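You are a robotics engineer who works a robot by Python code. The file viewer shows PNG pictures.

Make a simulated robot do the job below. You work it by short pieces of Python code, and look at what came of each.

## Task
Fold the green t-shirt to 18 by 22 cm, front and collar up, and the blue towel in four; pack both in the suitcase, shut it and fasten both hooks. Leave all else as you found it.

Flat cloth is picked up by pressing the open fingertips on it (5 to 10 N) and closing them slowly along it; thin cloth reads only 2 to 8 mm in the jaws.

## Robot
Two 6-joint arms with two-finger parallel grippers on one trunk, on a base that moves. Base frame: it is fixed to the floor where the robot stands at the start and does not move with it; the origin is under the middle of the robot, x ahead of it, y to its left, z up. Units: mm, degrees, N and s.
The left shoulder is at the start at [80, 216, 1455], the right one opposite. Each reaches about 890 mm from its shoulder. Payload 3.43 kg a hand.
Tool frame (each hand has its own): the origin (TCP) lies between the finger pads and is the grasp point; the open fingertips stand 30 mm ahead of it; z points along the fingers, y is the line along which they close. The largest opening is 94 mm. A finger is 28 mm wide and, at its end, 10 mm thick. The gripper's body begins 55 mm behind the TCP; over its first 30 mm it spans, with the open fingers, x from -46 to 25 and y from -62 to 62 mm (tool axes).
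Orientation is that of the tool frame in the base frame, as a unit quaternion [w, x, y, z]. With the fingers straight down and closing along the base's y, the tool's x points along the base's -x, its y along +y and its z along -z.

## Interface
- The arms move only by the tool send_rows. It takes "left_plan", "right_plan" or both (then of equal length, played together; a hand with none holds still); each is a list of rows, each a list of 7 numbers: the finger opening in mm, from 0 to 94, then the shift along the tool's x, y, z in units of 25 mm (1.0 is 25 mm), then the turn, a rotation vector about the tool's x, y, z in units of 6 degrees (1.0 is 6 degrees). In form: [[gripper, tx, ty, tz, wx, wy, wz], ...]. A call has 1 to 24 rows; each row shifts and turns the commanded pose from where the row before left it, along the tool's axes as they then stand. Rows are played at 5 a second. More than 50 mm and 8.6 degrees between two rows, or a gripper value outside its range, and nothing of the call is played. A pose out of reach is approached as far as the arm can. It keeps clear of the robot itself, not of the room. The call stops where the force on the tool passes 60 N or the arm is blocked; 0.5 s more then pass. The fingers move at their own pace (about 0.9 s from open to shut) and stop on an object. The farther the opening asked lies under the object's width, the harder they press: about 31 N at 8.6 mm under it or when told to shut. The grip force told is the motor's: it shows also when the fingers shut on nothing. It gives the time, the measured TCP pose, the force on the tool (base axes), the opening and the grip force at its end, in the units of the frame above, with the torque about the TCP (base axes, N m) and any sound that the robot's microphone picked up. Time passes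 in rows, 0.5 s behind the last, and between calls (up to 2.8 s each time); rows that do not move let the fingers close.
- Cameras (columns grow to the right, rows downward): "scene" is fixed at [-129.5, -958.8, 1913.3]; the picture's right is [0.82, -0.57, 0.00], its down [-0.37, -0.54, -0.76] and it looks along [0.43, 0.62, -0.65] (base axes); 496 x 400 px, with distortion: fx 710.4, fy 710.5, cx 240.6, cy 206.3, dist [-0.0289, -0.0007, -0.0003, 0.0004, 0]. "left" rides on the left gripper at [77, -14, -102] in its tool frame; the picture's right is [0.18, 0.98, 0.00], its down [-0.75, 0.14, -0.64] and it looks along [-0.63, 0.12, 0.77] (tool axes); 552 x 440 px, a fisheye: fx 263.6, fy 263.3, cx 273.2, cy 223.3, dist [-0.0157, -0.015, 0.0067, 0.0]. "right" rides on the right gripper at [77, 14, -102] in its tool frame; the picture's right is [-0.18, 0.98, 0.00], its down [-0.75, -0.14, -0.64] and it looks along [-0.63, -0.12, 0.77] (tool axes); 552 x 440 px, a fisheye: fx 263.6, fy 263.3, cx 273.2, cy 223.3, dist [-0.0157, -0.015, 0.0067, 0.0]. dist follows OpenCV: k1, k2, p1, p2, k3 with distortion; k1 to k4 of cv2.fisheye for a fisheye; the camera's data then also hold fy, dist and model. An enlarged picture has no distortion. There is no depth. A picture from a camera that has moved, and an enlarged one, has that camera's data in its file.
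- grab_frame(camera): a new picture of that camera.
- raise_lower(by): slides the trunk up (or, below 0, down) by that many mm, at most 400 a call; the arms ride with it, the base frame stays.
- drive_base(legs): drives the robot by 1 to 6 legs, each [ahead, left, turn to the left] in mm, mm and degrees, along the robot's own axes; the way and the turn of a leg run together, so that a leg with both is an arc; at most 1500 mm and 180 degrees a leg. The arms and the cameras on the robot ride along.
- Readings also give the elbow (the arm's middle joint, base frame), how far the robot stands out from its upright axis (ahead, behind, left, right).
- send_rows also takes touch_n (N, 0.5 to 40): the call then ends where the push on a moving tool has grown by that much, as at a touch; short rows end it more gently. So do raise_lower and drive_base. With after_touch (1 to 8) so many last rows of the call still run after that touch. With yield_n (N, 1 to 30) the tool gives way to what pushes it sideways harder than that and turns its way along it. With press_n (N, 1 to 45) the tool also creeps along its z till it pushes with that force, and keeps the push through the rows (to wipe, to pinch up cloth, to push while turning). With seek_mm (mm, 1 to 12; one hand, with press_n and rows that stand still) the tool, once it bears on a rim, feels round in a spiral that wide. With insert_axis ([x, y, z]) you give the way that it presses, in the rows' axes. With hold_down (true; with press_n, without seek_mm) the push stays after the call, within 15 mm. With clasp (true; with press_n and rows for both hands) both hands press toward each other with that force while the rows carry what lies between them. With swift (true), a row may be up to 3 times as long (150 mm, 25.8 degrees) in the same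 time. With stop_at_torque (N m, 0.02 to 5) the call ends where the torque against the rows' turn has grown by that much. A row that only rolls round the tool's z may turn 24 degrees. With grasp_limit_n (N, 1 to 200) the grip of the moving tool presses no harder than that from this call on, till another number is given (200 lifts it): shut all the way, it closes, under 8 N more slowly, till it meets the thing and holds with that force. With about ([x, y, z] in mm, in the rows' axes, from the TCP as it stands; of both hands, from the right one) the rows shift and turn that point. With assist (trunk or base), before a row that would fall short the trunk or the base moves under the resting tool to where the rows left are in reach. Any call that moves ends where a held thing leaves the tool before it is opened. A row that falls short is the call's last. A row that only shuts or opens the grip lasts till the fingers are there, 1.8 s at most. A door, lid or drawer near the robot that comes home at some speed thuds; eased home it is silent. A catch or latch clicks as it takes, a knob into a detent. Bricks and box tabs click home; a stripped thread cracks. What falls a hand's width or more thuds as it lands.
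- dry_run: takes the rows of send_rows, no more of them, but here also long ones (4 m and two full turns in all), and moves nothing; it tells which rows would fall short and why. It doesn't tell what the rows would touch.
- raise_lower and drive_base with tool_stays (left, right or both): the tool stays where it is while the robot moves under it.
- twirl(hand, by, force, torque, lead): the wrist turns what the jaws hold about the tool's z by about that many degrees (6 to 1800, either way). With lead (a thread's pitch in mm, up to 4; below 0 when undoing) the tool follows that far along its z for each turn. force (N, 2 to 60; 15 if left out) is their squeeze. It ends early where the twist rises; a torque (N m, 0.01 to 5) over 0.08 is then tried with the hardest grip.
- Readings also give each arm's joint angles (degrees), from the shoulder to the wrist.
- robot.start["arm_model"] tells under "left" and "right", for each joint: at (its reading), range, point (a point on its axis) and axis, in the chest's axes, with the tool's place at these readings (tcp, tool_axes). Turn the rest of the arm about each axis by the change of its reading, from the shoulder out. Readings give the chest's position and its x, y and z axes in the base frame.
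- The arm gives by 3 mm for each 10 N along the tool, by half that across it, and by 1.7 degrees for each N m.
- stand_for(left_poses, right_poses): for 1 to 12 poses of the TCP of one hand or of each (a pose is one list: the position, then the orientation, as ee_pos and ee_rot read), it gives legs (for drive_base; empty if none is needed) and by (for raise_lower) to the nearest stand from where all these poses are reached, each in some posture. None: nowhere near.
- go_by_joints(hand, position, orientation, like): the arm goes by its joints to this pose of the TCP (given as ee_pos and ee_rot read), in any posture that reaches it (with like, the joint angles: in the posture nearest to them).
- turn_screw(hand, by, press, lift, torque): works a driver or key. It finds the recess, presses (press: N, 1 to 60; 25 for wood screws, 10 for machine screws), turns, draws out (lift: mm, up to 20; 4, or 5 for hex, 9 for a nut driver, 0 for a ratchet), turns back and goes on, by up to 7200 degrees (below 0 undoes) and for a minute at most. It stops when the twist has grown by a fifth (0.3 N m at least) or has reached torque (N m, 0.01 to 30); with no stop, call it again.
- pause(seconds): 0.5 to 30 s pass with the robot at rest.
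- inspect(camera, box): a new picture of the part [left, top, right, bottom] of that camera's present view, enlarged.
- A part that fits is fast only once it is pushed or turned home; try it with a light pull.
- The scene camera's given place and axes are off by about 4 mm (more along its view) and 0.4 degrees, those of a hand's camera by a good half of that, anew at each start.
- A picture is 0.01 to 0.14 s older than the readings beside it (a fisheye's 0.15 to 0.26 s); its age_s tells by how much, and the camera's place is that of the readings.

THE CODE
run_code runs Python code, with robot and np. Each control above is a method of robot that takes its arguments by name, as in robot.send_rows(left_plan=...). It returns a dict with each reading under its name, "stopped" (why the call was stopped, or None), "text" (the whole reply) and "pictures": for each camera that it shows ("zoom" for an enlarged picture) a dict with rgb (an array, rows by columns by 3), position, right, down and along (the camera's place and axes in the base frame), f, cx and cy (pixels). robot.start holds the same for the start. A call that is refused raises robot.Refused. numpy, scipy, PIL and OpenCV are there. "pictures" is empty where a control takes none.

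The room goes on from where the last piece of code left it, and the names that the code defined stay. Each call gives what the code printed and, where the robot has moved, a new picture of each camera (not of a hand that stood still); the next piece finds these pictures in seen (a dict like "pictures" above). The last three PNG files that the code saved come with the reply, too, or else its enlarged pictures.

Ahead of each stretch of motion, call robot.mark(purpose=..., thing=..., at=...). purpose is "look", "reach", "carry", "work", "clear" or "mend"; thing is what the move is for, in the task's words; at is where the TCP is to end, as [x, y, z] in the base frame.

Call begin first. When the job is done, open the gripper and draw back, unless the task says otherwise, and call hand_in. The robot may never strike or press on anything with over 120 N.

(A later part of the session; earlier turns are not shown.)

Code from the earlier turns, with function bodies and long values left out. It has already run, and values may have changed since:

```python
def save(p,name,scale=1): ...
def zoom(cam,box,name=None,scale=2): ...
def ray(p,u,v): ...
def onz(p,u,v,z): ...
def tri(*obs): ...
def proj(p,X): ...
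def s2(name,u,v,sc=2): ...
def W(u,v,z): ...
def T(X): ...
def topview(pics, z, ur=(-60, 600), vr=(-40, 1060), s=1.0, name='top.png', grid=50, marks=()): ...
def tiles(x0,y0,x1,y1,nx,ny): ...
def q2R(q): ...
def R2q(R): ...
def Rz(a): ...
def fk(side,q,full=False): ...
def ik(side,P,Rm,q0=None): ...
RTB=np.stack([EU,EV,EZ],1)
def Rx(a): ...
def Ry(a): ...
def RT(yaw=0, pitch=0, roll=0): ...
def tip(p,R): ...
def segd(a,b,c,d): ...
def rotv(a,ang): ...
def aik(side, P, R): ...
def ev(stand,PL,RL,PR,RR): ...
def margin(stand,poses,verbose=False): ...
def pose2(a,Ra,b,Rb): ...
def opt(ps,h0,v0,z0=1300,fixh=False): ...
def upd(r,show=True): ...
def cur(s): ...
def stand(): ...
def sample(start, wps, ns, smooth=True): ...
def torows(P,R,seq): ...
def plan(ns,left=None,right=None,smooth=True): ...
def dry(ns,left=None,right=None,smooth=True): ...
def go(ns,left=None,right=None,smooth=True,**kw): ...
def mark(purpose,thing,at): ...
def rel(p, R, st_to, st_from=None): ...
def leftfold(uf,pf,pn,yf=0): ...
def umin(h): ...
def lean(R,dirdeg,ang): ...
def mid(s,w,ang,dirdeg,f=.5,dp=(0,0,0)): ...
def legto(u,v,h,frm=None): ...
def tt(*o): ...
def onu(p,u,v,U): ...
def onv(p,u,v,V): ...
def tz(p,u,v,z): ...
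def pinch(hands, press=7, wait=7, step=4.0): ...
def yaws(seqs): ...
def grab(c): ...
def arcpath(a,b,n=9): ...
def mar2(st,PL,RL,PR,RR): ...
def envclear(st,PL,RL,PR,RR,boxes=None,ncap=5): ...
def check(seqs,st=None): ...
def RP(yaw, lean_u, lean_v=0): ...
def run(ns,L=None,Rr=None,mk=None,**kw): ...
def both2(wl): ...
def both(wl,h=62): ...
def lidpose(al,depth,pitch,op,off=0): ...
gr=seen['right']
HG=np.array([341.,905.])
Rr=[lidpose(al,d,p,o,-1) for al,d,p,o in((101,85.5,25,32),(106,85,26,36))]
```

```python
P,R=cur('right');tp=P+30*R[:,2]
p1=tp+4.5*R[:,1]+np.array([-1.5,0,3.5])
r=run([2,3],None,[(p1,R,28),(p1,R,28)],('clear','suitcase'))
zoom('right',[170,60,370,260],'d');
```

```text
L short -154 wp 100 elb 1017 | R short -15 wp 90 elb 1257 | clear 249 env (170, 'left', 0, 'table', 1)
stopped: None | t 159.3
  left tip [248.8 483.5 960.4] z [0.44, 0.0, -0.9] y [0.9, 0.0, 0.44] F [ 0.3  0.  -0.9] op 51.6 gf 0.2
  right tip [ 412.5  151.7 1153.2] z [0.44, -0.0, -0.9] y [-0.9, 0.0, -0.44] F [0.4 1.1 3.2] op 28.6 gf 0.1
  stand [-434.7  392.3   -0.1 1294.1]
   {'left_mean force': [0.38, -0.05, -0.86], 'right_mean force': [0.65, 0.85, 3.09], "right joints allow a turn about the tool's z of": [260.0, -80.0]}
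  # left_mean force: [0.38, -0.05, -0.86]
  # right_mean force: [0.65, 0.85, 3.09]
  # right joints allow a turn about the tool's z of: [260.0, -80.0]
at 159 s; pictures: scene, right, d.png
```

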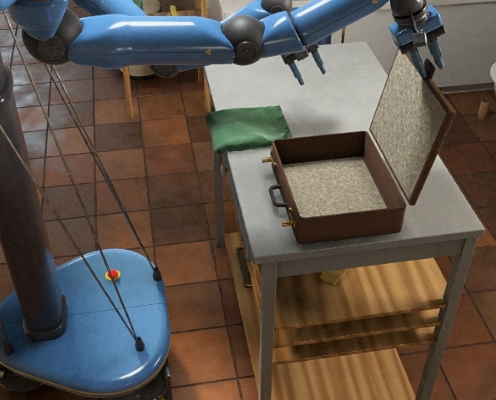

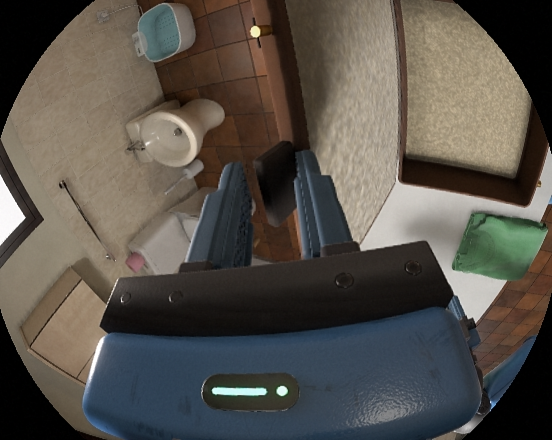

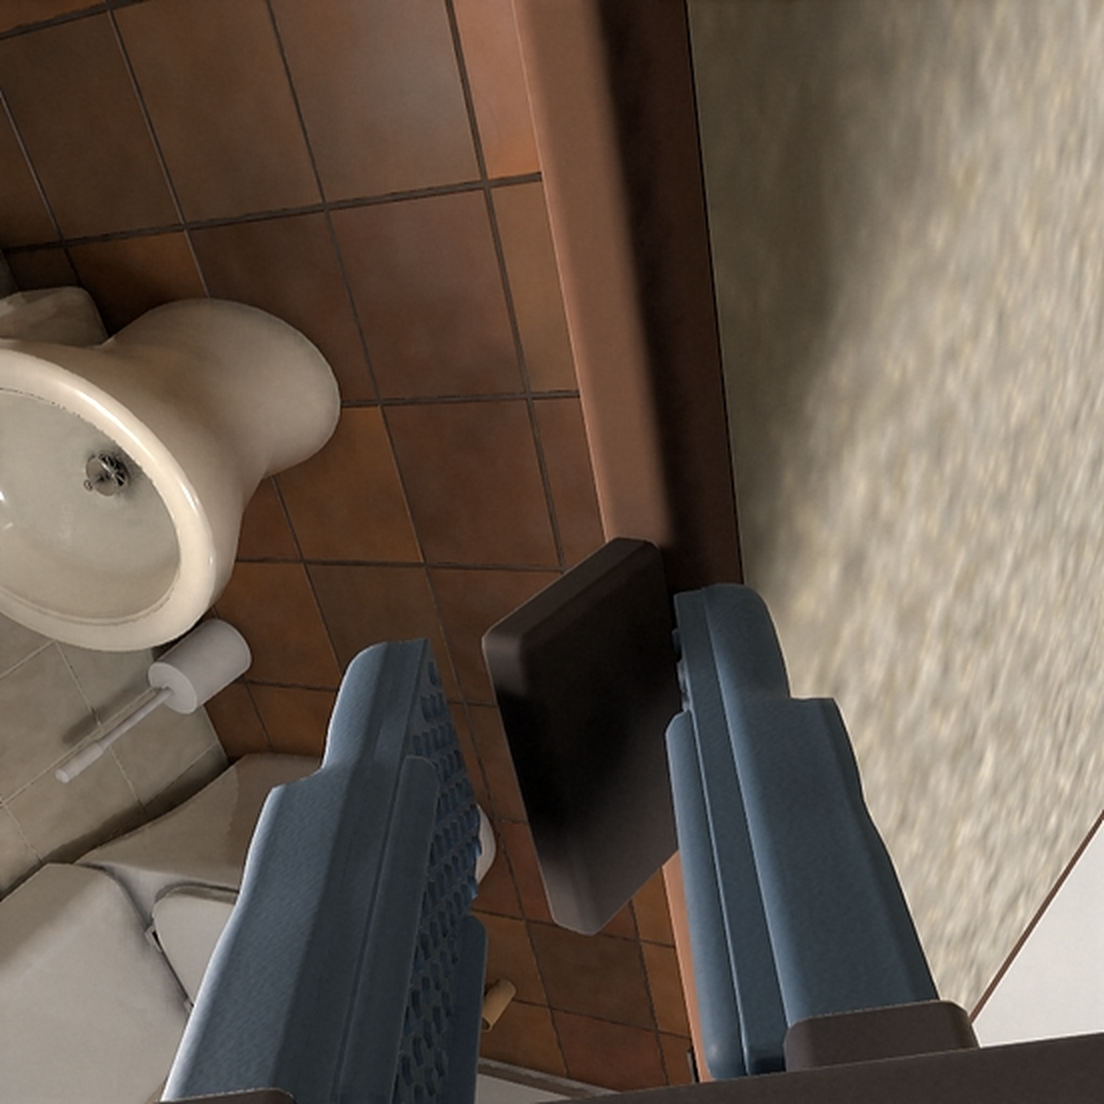

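```python
LIDOPEN=(np.array([413,152,1153.]),26,28)
BOX={'table':((0,0,770),(536,909,822)),'case':((68,5,820),(346,302,908)),'lid':((340,5,905),(425,302,1170)),'rail':((118,925,690),(480,968,942)),'shirt':((-35,378,815),(185,560,858))}
def P2(a,Ra,b,Rb): return (tip(a,Ra),Ra,tip(b,Rb),Rb)
def marE(st,ps,boxes=('table','case','lid','shirt')):
    return min(min(mar2(st,*p),envclear(st,*p,boxes={k:BOX[k] for k in boxes},ncap=2)[0]-15) for p in ps)
pin=[P2((192,951,915),RT(0,3),(410,951,915),RT(0,3)),P2((192,951,985),RT(0,12),(410,951,985),RT(0,10))]
for h in (40,45,50,55):
    b=max((marE((umin(h)-3,v,h,z),pin),v,z) for v in range(600,800,20) for z in range(1240,1400,20));print(h,round(umin(h)-3),np.round(b))
def layp(pn,rn,rf):
    return [P2((-6,860,1040),RT(0,25),(212,860,1040),RT(0,20)),P2((-6,760,940),RT(0,pn+5,rn/2),(212,760,940),RT(0,15,rf/2)),P2((-6,660,836),RT(0,pn,rn),(212,660,836),RT(0,5,rf))]
for h in (45,50,60,70):
    ps=layp(10,10,30)
    b=max((marE((u,v,h,z),ps),u,v,z) for u in range(-560,int(umin(h)),40) for v in range(240,560,40) for z in range(1240,1400,40));print(h,np.round(b))
```

```text
40 -319 [  15.  720. 1360.]
45 -323 [  18.  680. 1340.]
50 -330 [  18.  660. 1340.]
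55 -336 [   5.  640. 1280.]
45 [  17. -440.  440. 1360.]
50 [  24. -440.  400. 1360.]
60 [  32. -360.  320. 1360.]
70 [  34. -360.  280. 1320.]
at 159 s; pictures: none, as the robot has not moved
```

```python
def layp(pn,rn,rf,v1=650):
    return [P2((-6,v1+200,1040),RT(0,12),(212,v1+200,1040),RT(0,10)),P2((-6,v1+100,940),RT(0,pn+5,rn/2),(212,v1+100,940),RT(0,10,rf/2)),P2((-6,v1,836),RT(0,pn,rn),(212,v1,836),RT(0,8,rf))]
for h in (40,44,48):
  for v in (660,690,720):
    a=max((marE((umin(h)-3,v,h,z),pin),z) for z in range(1240,1400,20))
    o=[]
    for pn,rn,rf in((10,0,30),(15,10,35),(10,-10,30)):
        ps=layp(pn,rn,rf);o.append(np.round(max((min(marE((umin(h)-201,v-101,h,z),ps[1:]),marE((umin(h)-201,v-101,h,z+100),ps[:1])),z) for z in range(1240,1420,20))))
    print(h,v,np.round(a),o)
```

```text
40 660 [  -2. 1320.] [array([   9., 1360.]), array([ -27., 1400.]), array([  25., 1320.])]
40 690 [  10. 1340.] [array([ -15., 1400.]), array([ -50., 1400.]), array([  17., 1400.])]
40 720 [  15. 1360.] [array([ -38., 1400.]), array([ -73., 1400.]), array([  -7., 1400.])]
44 660 [   9. 1320.] [array([ -15., 1400.]), array([ -50., 1400.]), array([  16., 1380.])]
44 690 [  19. 1340.] [array([ -38., 1400.]), array([ -73., 1400.]), array([  -7., 1400.])]
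44 720 [  13. 1380.] [array([ -61., 1400.]), array([ -95., 1400.]), array([ -31., 1400.])]
48 660 [  19. 1320.] [array([ -39., 1400.]), array([ -72., 1400.]), array([  -8., 1400.])]
48 690 [  17. 1380.] [array([ -62., 1400.]), array([ -95., 1400.]), array([ -31., 1400.])]
48 720 [   9. 1380.] [array([ -83., 1400.]), array([-116., 1400.]), array([ -54., 1400.])]
at 159 s; pictures: none, as the robot has not moved
```

```python
SE1=(-323,672,41,stand()[3])
pin=[P2((192,951,915),RT(0,4),(410,951,915),RT(0,6)),P2((192,951,985),RT(0,14),(410,951,985),RT(0,10))]
margin(SE1,pin,True)
wl=rel((135,955,1010),RT(0,30),SE1);wr=rel((325,905,1010),RT(0,28),SE1);print(wl[0],wr[0])
P,R=cur('right');tp=P+30*R[:,2]
Rr=[(tp+[-2,0,26],RP(90,28),34),((350,152,1185),RP(80,34),40),((260,152,1110),RP(20,36,-5),44),(wr[0],wr[1],46)]
Pl,Rl=cur('left');tl=Pl+30*Rl[:,2]
L=[(tl+[-5,-2,8],RP(-88,27),52),((215,455,990),RP(-75,30,-5),50),((150,385,1008),RP(-55,30,-14),48),(wl[0],wl[1],46)]
ns=[2,3,9,9]
pl,sq=plan(ns,L,Rr);check(sq)
AP=arcpath(stand(),SE1)
for a in AP:
    l=rel(wl[0],wl[1],stand(),a+(SE1[3],));r_=rel(wr[0],wr[1],stand(),a+(SE1[3],))
    print(np.round(a),envclear(a+(SE1[3],),*P2(l[0],l[1],r_[0],r_[1]),ncap=6))
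print(robot.dry_run(**pl)['text'][:300])
```

```text
{'left': (-83, 109, array([-129.,  917., 1058.])), 'right': (-29, 97, array([ 133.,  757., 1121.]))} 31
{'left': (-135, 114, array([-137.,  919., 1048.])), 'right': (-53, 106, array([ 130.,  761., 1122.]))} 34
[  96.4  304.5 1010. ] [ 206.7  141.9 1010. ]
L short -158 wp 111 elb 985 | R short -18 wp 114 elb 1014 | clear 24 env (40, 'right', 3, 'lid', 1)
[-435.  392.   -0.] (89, 'right', 5, 'case')
[-410.  422.    5.] (69, 'right', 3, 'lid')
[-388.  454.   10.] (39, 'right', 5, 'lid')
[-369.  487.   15.] (94, 'right', 0, 'case')
[-354.  522.   20.] (94, 'right', 0, 'shirt')
[-341.  558.   26.] (94, 'right', 0, 'shirt')
[-332.  596.   31.] (97, 'right', 0, 'shirt')
[-326.  634.   36.] (70, 'left', 5, 'rail')
[-323.  672.   41.] (55, 'left', 5, 'rail')
every row is in reach
at 159 s; pictures: scene
```

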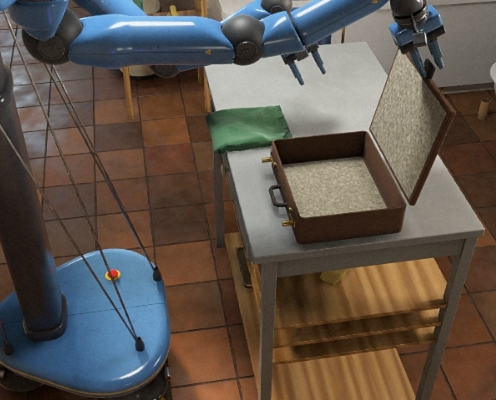

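```python
r=run(ns,L,Rr,('clear','suitcase','right'))
if r:
    mark('reach','blue towel',(311,905,1036))
    upd(robot.drive_base(legs=[legto(*SE1[:3])]))
    L=[((185,951,985),RT(0,14),46)];Rr=[((402,951,985),RT(0,11),46)]
    r=run([5],L,Rr,('reach','blue towel','right'))
    zoom('left',[150,0,400,270],'c');zoom('right',[150,0,400,270],'d')
```

```text
L short -158 wp 111 elb 985 | R short -18 wp 114 elb 1014 | clear 24 env (40, 'right', 3, 'lid', 1)
stopped: None | t 164.4
  left tip [  96.2  303.8 1009.8] z [0.37, -0.33, -0.87] y [0.65, 0.76, -0.0] F [ 2.8  2.3 -1.3] op 45.6 gf 0.1
  right tip [ 206.3  142.  1009.8] z [0.35, -0.31, -0.88] y [0.66, 0.75, 0.0] F [-1.8  2.   2. ] op 46.6 gf 0.0
  stand [-434.6  392.4   -0.1 1294.1]
   {"left joints allow a turn about the tool's z of": [160.0, -170.0], "right joints allow a turn about the tool's z of": [130.0, -200.0]}
  # left joints allow a turn about the tool's z of: [160.0, -170.0]
  # right joints allow a turn about the tool's z of: [130.0, -200.0]
stopped: None | t 167.4
  left tip [ 127.5  958.8 1009.5] z [0.5, 0.0, -0.87] y [-0.01, 1.0, -0.0] F [2.1 2.2 1.1] op 45.6 gf 0.1
  right tip [ 318.   911.4 1010.2] z [0.47, 0.01, -0.88] y [-0.01, 1.0, -0.0] F [-1.1  0.6  1.4] op 46.6 gf 0.0
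  stand [-325.4  664.1   41.9 1294.1]
L short -135 wp 114 elb 999 | R short -59 wp 114 elb 1030 | clear 24 env (107, 'left', 2, 'rail', 5)
stopped: None | t 169.6
  left tip [185.5 949.9 984.6] z [0.24, 0.0, -0.97] y [-0.0, 1.0, 0.0] F [0.1 1.5 1.1] op 45.6 gf 0.0
  right tip [402.2 949.5 985.5] z [0.19, 0.0, -0.98] y [-0.0, 1.0, 0.0] F [-0.7  0.4  1.8] op 46.6 gf 0.2
  stand [-325.3  663.9   41.9 1294.1]
   {"left joints allow a turn about the tool's z of": [160.0, -70.0], "right joints allow a turn about the tool's z of": [130.0, -200.0]}
  # left joints allow a turn about the tool's z of: [160.0, -70.0]
  # right joints allow a turn about the tool's z of: [130.0, -200.0]
at 170 s; pictures: scene, right, left, c.png, d.png
```

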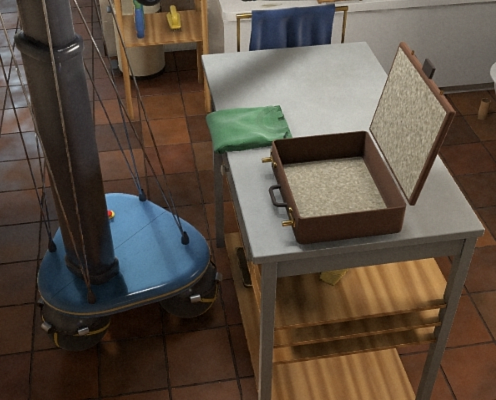

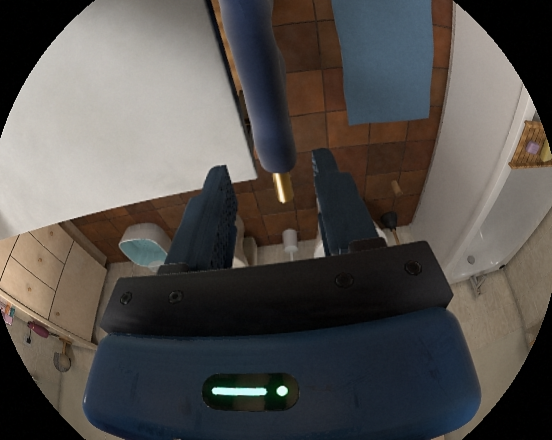

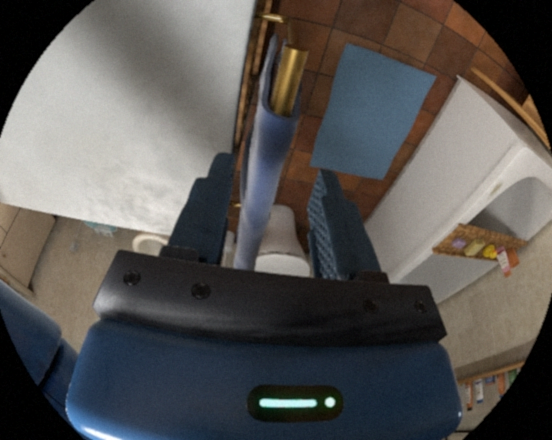

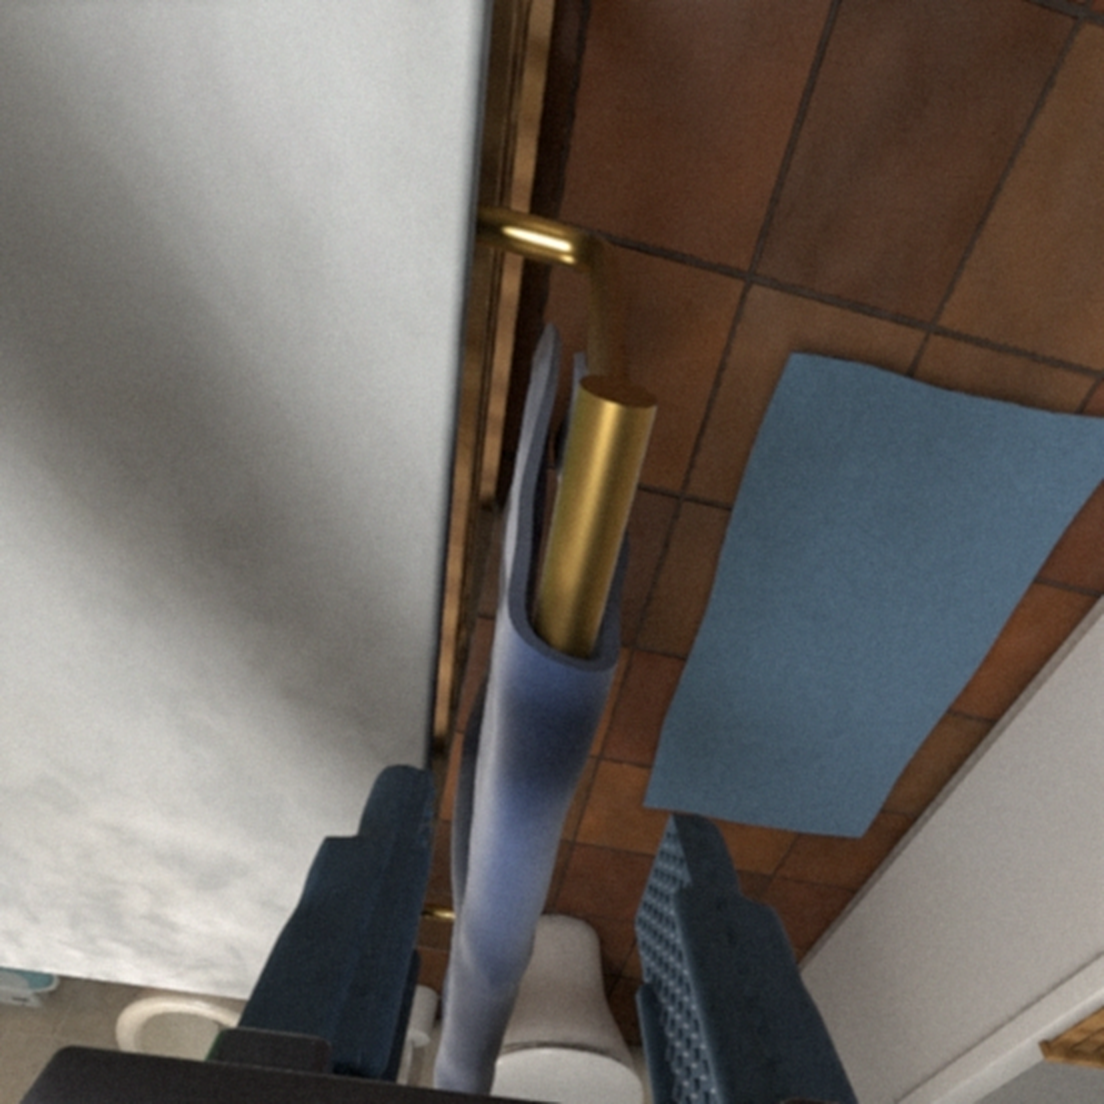

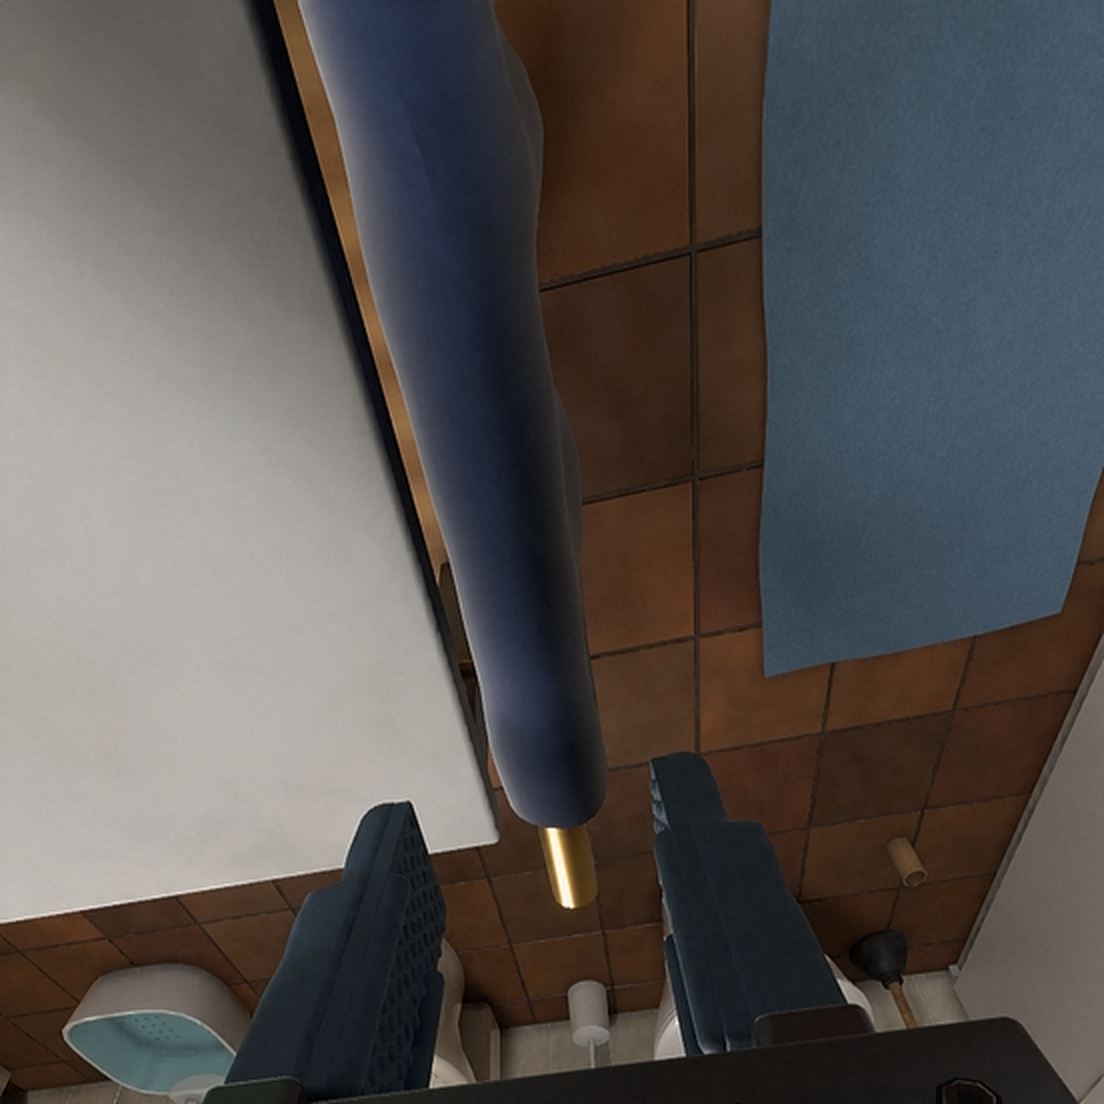

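```python
def rayT(p,u,v):
    o,d=ray(p,u,v);return T(o),RTB.T@d
def triT(*rs):
    A=np.zeros((3,3));b=np.zeros(3)
    for o,d in rs:
        d=d/np.linalg.norm(d);M=np.eye(3)-np.outer(d,d);A+=M;b+=M@o
    X=np.linalg.solve(A,b);return X,[round(float(np.linalg.norm(np.cross(X-o,d/np.linalg.norm(d)))),1) for o,d in rs]
a1=np.array([125,924.5,788.8]);a2=np.array([145,931.7,742.6]);b1=np.array([125,935.1,802.1]);b2=np.array([145,943.4,757.3])
print('near layer',triT((a1,a2-a1),rayT(*s2('c',551,323))))
print('rear layer',triT((b1,b2-b1),rayT(*s2('c',581,353))))
for U in (160,165,170): print(U,onu(*s2('c',551,323),U),onu(*s2('c',581,353),U))
print('rail near',tz(*s2('c',580,382),921.5),tz(*s2('c',657,404),921.5),tz(*s2('c',540,600),921.5),tz(*s2('c',604,620),921.5))
print('rail far',tz(*s2('d',541,830),921.5),tz(*s2('d',586,826),921.5),tz(*s2('d',556,900),921.5),tz(*s2('d',598,893),921.5))
print('rail end',tt(s2('c',618,391),s2('g',82,109)),triT(rayT(*s2('c',618,391)),rayT(*s2('f',787,704))))
print('top near',tt(s2('c',578,668),s2('g',179,70)),triT(rayT(*s2('c',578,668)),rayT(*s2('f',645,927))))
print('top far',tt(s2('d',560,826),s2('g',724,28)))
print('sides near',tz(*s2('c',510,600),925),tz(*s2('c',620,630),925),tz(*s2('c',486,710),925),tz(*s2('c',595,740),925))
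print('sides far',tz(*s2('d',480,690),925),tz(*s2('d',594,680),925),tz(*s2('d',445,570),925),tz(*s2('d',578,560),925))
```

```text
near layer (array([159.6, 936.7, 709.3]), [0.3, 0.3])
rear layer (array([165.7, 951.2, 712. ]), [0.8, 0.8])
160 [160.  936.4 708.1] [160.  949.4 738.7]
165 [165.  936.6 684.4] [165.  950.3 716.9]
170 [170.  936.7 660.7] [170.  951.2 695. ]
rail near [122.4 942.6 921.5] [122.9 958.2 921.5] [165.2 942.6 921.5] [166.9 958.9 921.5]
rail far [450.  943.2 921.5] [451.4 957.6 921.5] [482.6 942.7 921.5] [482.3 957.8 921.5]
rail end (array([120.6, 950.2, 920.8]), [1.8, 1.8]) (array([121.8, 950. , 923.3]), [0.1, 0.1])
top near (array([168.5, 953.2, 936.6]), [2.7, 2.7]) (array([171.7, 953.5, 937.1]), [0.3, 0.3])
top far (array([434.2, 950.8, 937.9]), [1.4, 1.4])
sides near [164.9 935.5 925. ] [166.7 962.8 925. ] [195.6 933.4 925. ] [198.6 964.5 925. ]
sides far [397.3 936.5 925. ] [400.5 966.2 925. ] [366.9 935.9 925. ] [370.7 966.3 925. ]
at 170 s; pictures: none, as the robot has not moved
```

```python
L=[((190,950.2,945),RT(0,8),46),((190,950.2,915),RT(0,3),44)];Rr=[((412,950.5,945),RT(0,7),46),((412,950.5,915),RT(0,4),44)]
r=run([3,3],L,Rr,('reach','blue towel','right'))
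if r:
    L=[((190,950.2,915),RT(0,3),0)]*2;Rr=[((412,950.5,915),RT(0,4),0)]*2
    r=run([1,4],L,Rr,('work','blue towel','right'),grasp_limit_n=10)
```

```text
L short -75 wp 113 elb 1051 | R short -18 wp 104 elb 1118 | clear 36 env (40, 'right', 2, 'rail', 6)
stopped: None | t 171.4
  left tip [190.1 950.8 914.4] z [0.05, -0.0, -1.0] y [0.0, 1.0, -0.0] F [-0.2  1.3  0.7] op 45.6 gf 0.1
  right tip [411.6 950.6 914.7] z [0.07, -0.0, -1.0] y [-0.0, 1.0, -0.0] F [-1.6  0.   2.4] op 43.4 gf 0.0
  stand [-325.3  663.9   41.9 1294.1]
   {"left joints allow a turn about the tool's z of": [160.0, -180.0], "right joints allow a turn about the tool's z of": [130.0, -210.0]}
  # left joints allow a turn about the tool's z of: [160.0, -180.0]
  # right joints allow a turn about the tool's z of: [130.0, -210.0]
L short -75 wp 109 elb 1065 | R short -18 wp 95 elb 1141 | clear 36 env (40, 'right', 2, 'rail', 1)
stopped: None | t 173.0
  left tip [190.5 950.  915.3] z [0.05, -0.0, -1.0] y [0.0, 1.0, -0.0] F [-2.   1.7  0. ] op 25.0 gf 1.4
  right tip [413.1 950.8 915.3] z [0.07, 0.01, -1.0] y [-0.0, 1.0, 0.01] F [-1.7  0.2  1.3] op 27.8 gf 0.5
  stand [-325.3  663.9   41.9 1294.1]
   {'left_mean force': [0.31, 2.49, -0.42], 'right_mean force': [-1.46, 0.82, 1.59], "left joints allow a turn about the tool's z of": [160.0, -170.0], "right joints allow a turn about the tool's z of": [130.0, -210.0]}
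  # left_mean force: [0.31, 2.49, -0.42]
  # right_mean force: [-1.46, 0.82, 1.59]
  # left joints allow a turn about the tool's z of: [160.0, -170.0]
  # right joints allow a turn about the tool's z of: [130.0, -210.0]
at 173 s; pictures: scene, right, left
```

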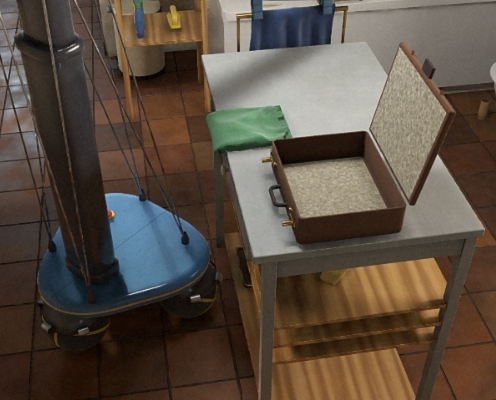

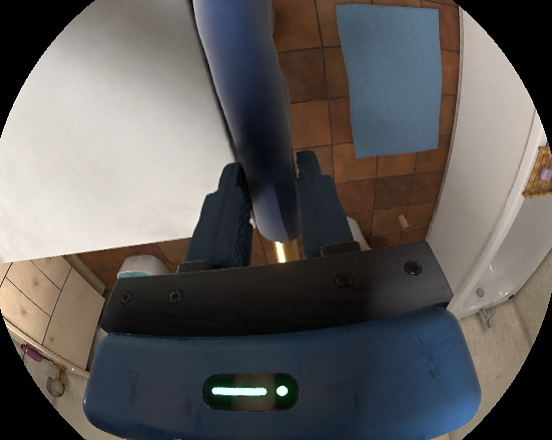

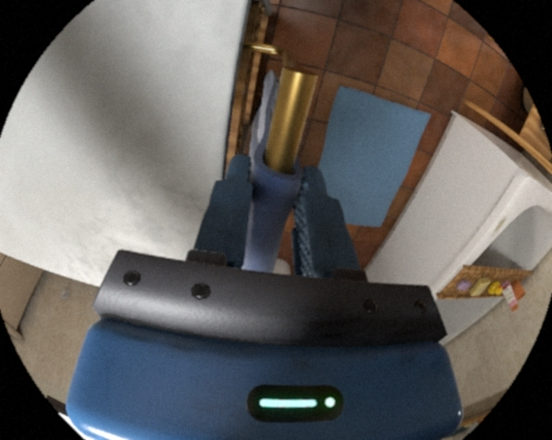

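```python
upd(robot.pause(seconds=1.5))
zoom('left',[210,100,350,240],'c');zoom('right',[210,130,350,270],'d');
```

```text
stopped: None | t 175.6
  left tip [190.4 950.1 915.2] z [0.05, -0.0, -1.0] y [0.01, 1.0, -0.0] F [-0.1  1.3  0.6] op 21.8 gf 9.1
  right tip [412.8 950.1 915.3] z [0.07, 0.0, -1.0] y [-0.0, 1.0, 0.0] F [ 0.8 -1.1  2.5] op 22.3 gf 8.0
  stand [-325.3  663.9   41.9 1294.1]
   {'left_mean force': [0.29, 1.34, 0.54], 'right_mean force': [0.31, -1.1, 2.5]}
  # left_mean force: [0.29, 1.34, 0.54]
  # right_mean force: [0.31, -1.1, 2.5]
at 176 s; pictures: scene, right, left, c.png, d.png
```

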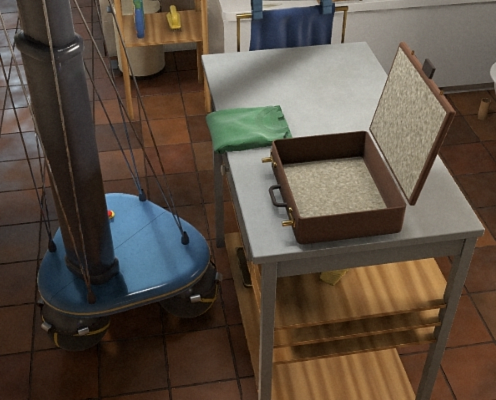

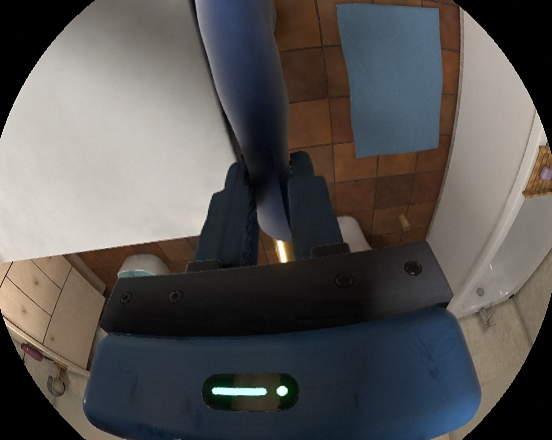

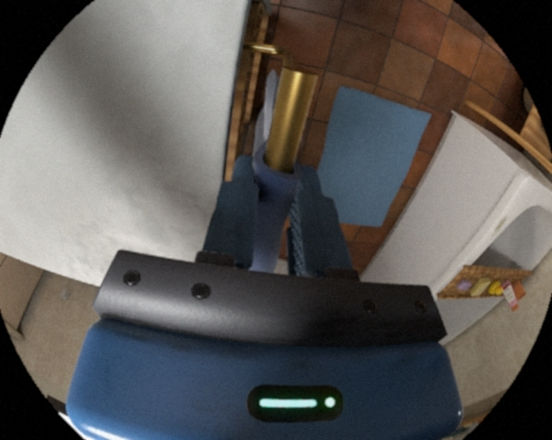

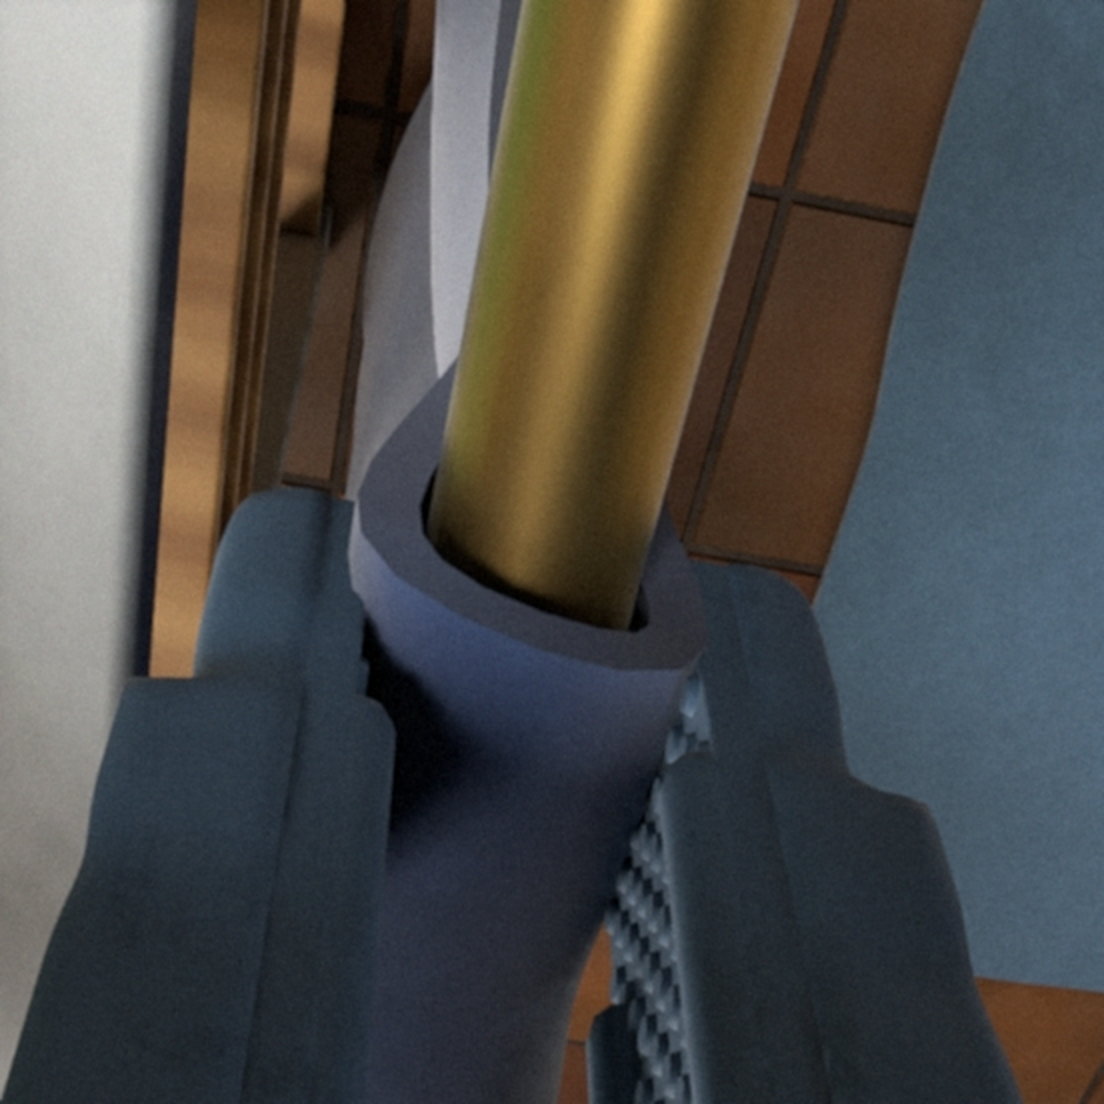

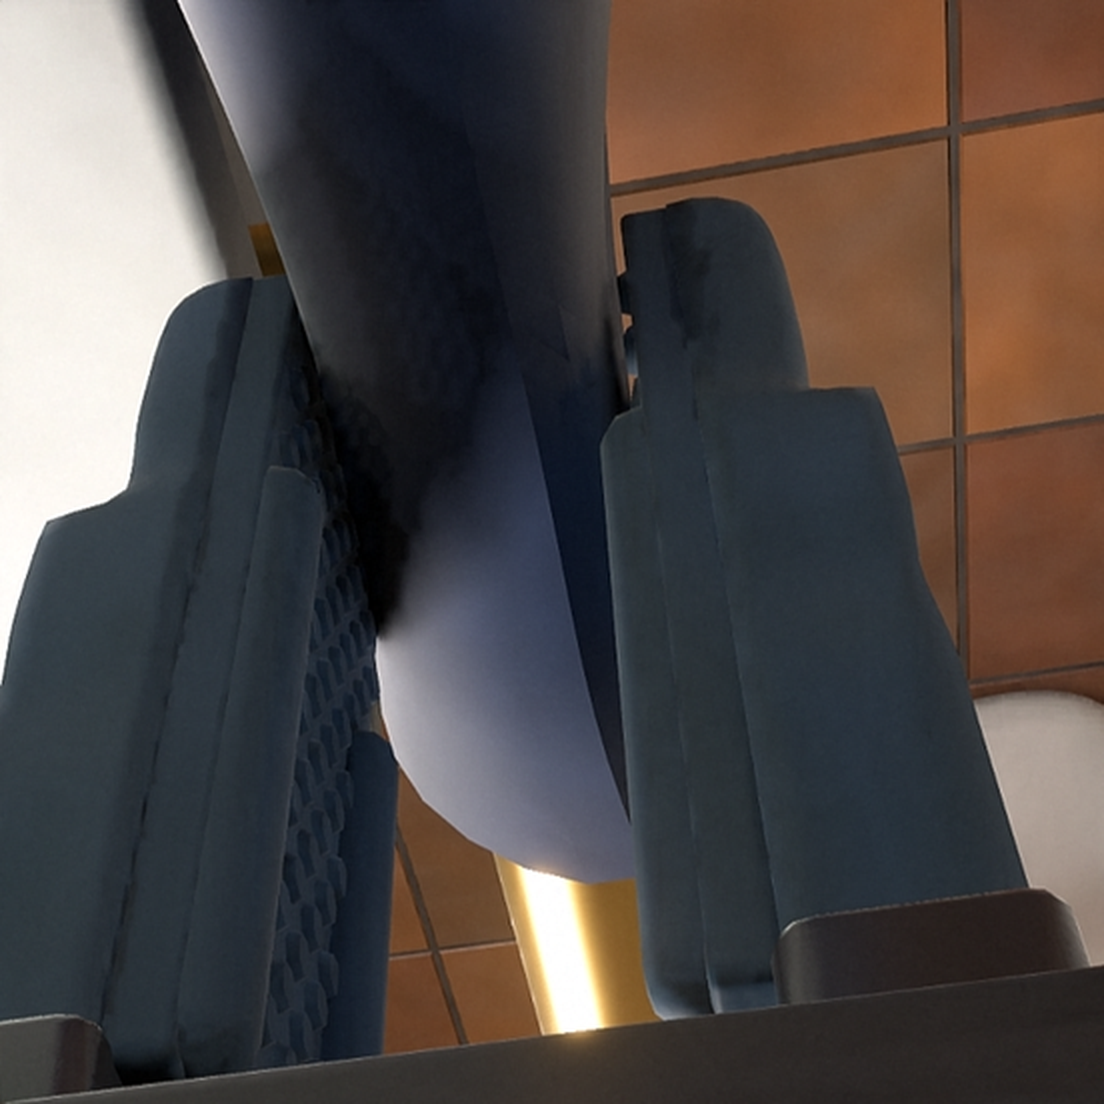

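```python
zs=(922,927,930.5,933.5,933.5)
L=[((190.3,950.1,z),RT(0,3),0) for z in zs];Rr=[((412.8,950.2,z),RT(0,4),0) for z in zs]
r=run([3,4,5,7,4],L,Rr,('work','blue towel','right'))
zoom('left',[210,100,350,240],'c');zoom('right',[210,130,350,270],'d');zoom('scene',[235,0,355,60],'e')
```

```text
L short -75 wp 111 elb 1067 | R short -19 wp 98 elb 1141 | clear 36 env (43, 'right', 2, 'rail', 1)
stopped: None | t 180.3
  left tip [189.6 950.1 933.7] z [0.05, 0.0, -1.0] y [-0.01, 1.0, 0.0] F [-0.3  1.8 -2.5] op 14.4 gf 9.0
  right tip [412.4 952.8 936.2] z [0.07, 0.0, -1.0] y [-0.0, 1.0, 0.0] F [-2.9  2.7  4.8] op 7.2 gf 8.4
  stand [-325.3  663.9   41.9 1294.1]
   {'left_mean force': [0.42, 1.67, -2.47], 'right_mean force': [-1.36, 3.66, 4.66], "left joints allow a turn about the tool's z of": [160.0, -170.0], "right joints allow a turn about the tool's z of": [130.0, -210.0]}
  # left_mean force: [0.42, 1.67, -2.47]
  # right_mean force: [-1.36, 3.66, 4.66]
  # left joints allow a turn about the tool's z of: [160.0, -170.0]
  # right joints allow a turn about the tool's z of: [130.0, -210.0]
at 181 s; pictures: scene, right, left, c.png, d.png, e.png
```

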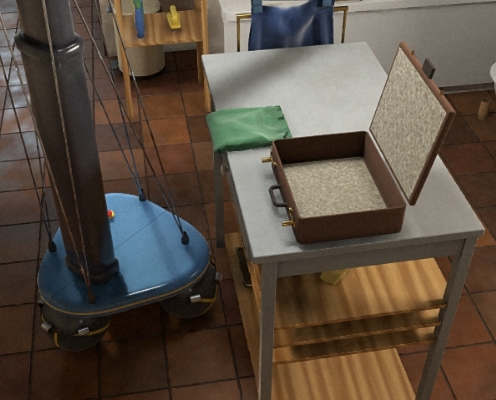

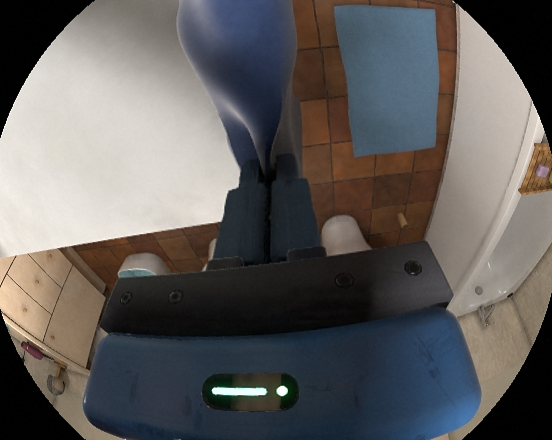

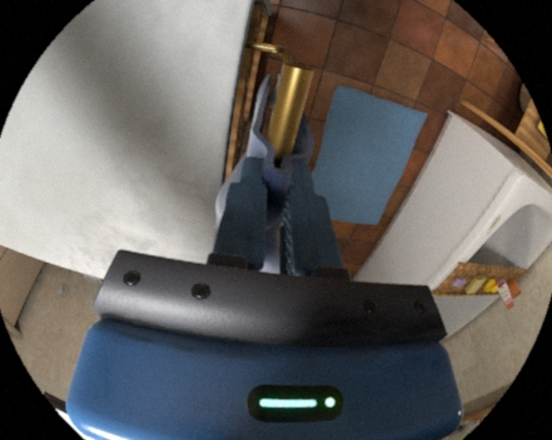

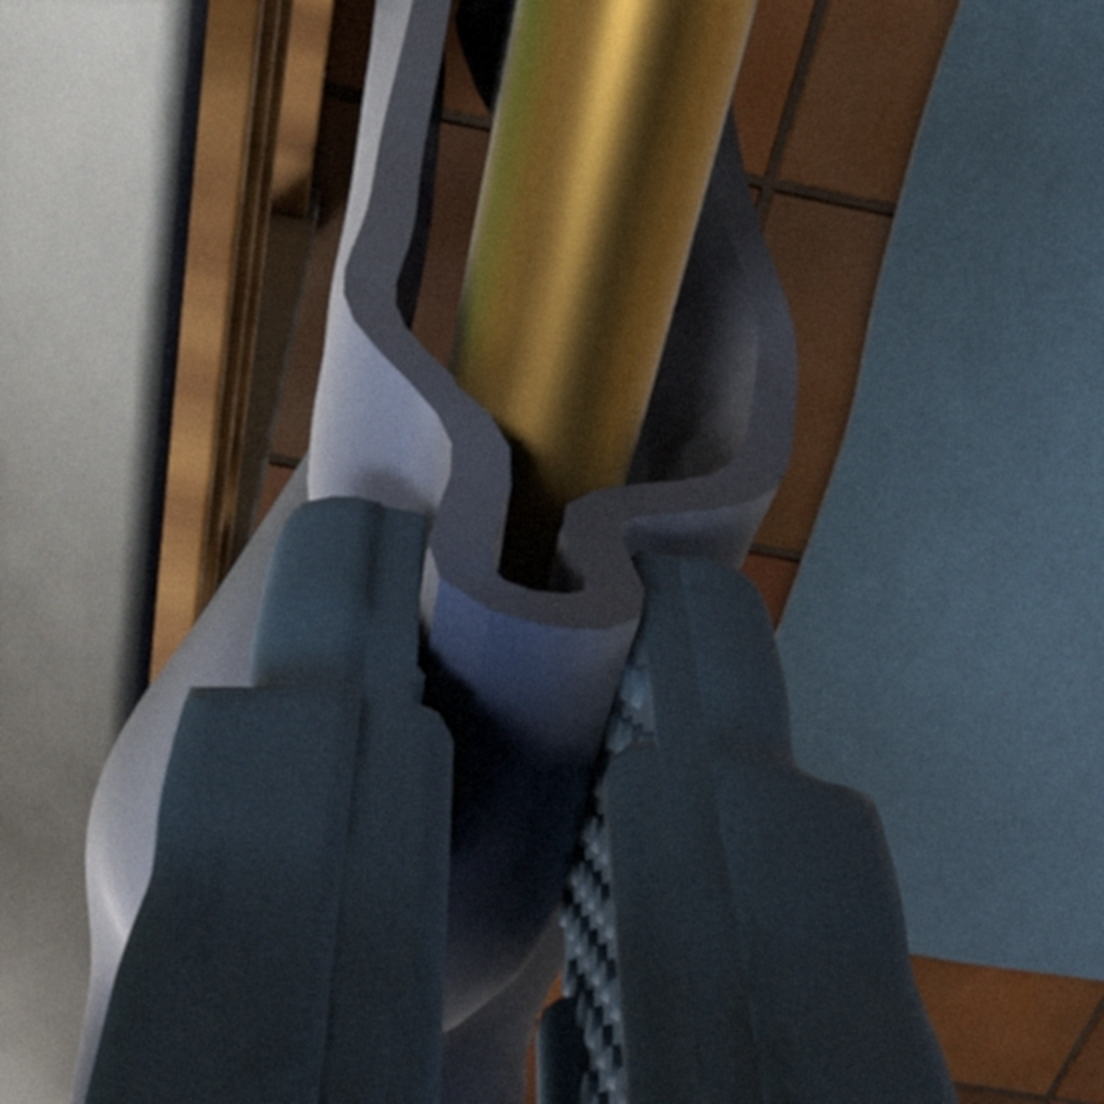

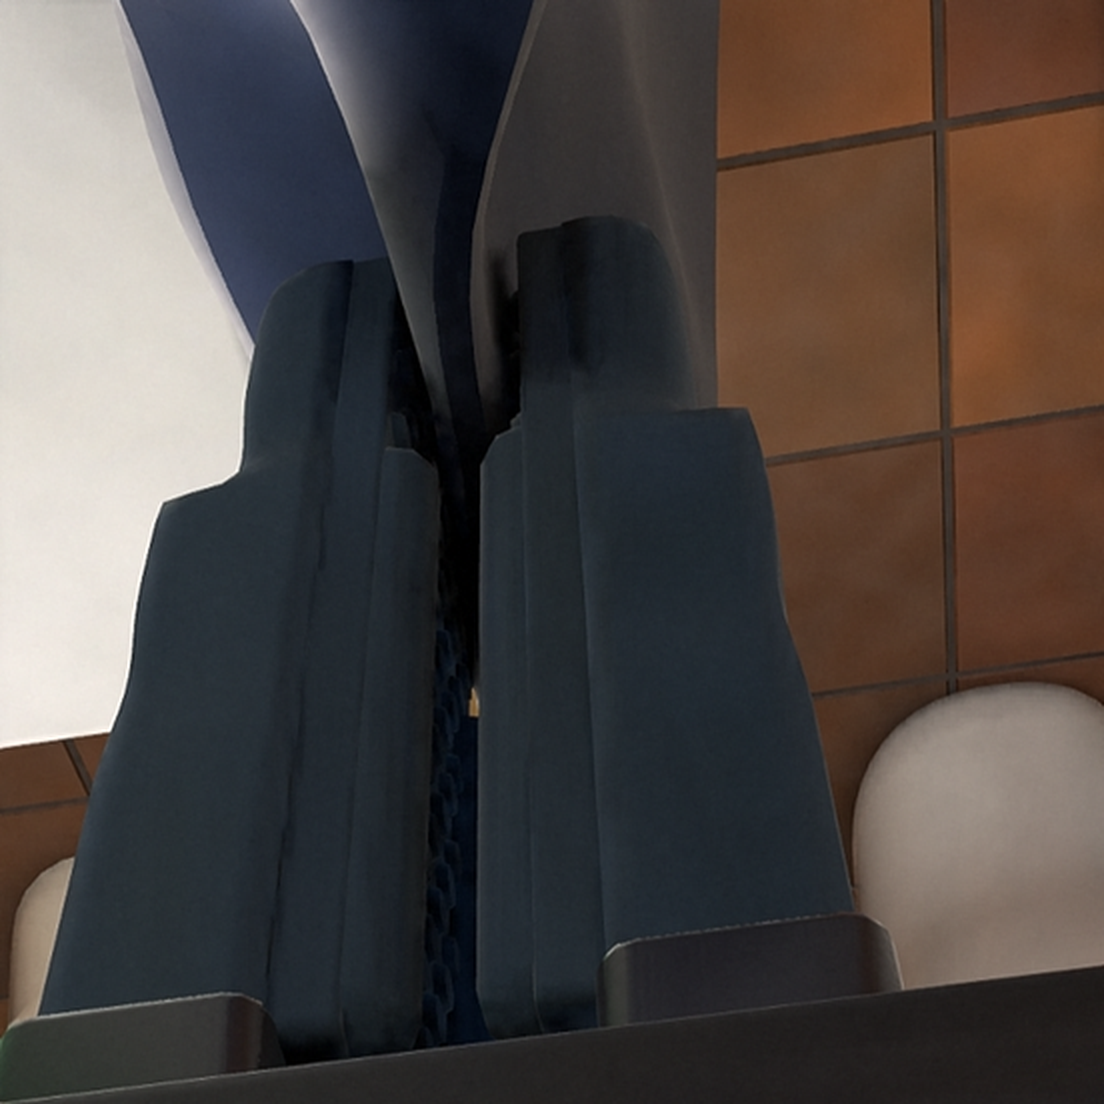

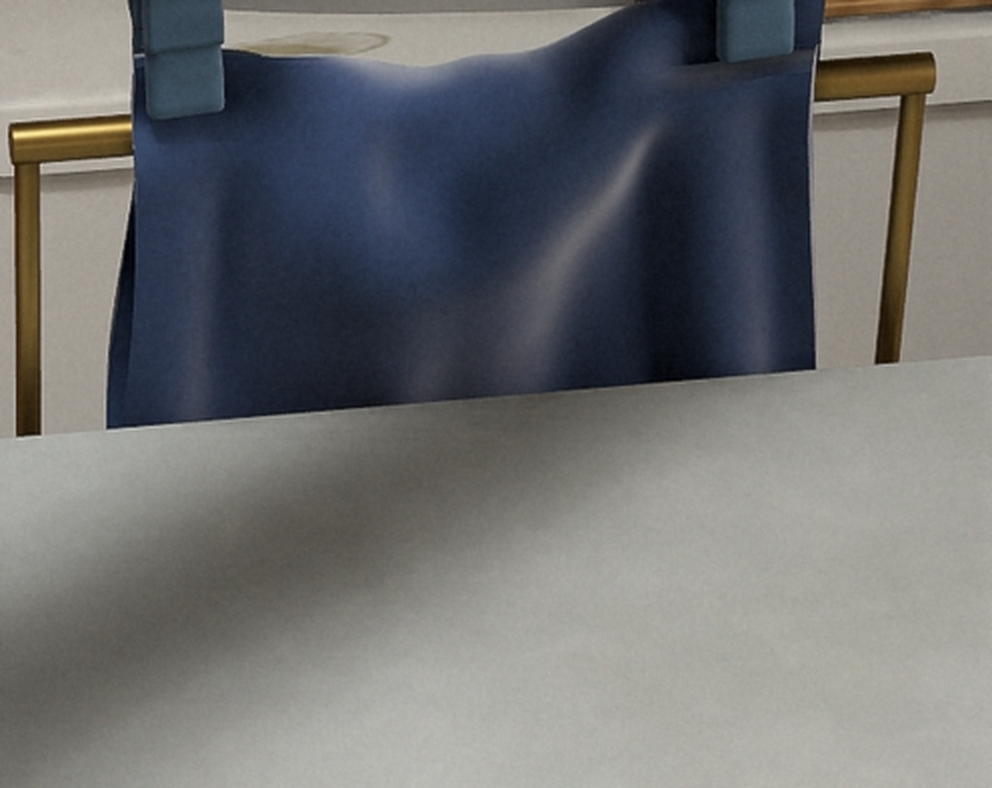

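```python
L=[((190,950.1,z),RT(0,3),0) for z in (935,937,937)];Rr=[((412.6,951,z),RT(0,4),0) for z in (936.5,937,937)]
r=run([3,3,3],L,Rr,('work','blue towel','right'),grasp_limit_n=200)
zoom('left',[210,100,350,240],'c');
```

```text
L short -79 wp 112 elb 1070 | R short -21 wp 98 elb 1145 | clear 35 env (59, 'left', 2, 'rail', 1)
stopped: None | t 183.2
  left tip [189.6 950.5 937.1] z [0.05, 0.0, -1.0] y [0.0, 1.0, 0.0] F [-0.6  0.2 -2.1] op 8.4 gf 30.8
  right tip [412.5 952.9 937.5] z [0.07, 0.01, -1.0] y [-0.0, 1.0, 0.01] F [-3.6  5.2  5.4] op 5.5 gf 31.3
  stand [-325.3  663.9   41.9 1294.1]
   {'left_mean force': [-0.91, 0.23, -1.54], 'right_mean force': [-0.95, 6.34, 5.47], "left joints allow a turn about the tool's z of": [160.0, -170.0], "right joints allow a turn about the tool's z of": [130.0, -200.0]}
  # left_mean force: [-0.91, 0.23, -1.54]
  # right_mean force: [-0.95, 6.34, 5.47]
  # left joints allow a turn about the tool's z of: [160.0, -170.0]
  # right joints allow a turn about the tool's z of: [130.0, -200.0]
at 183 s; pictures: scene, left, c.png
```

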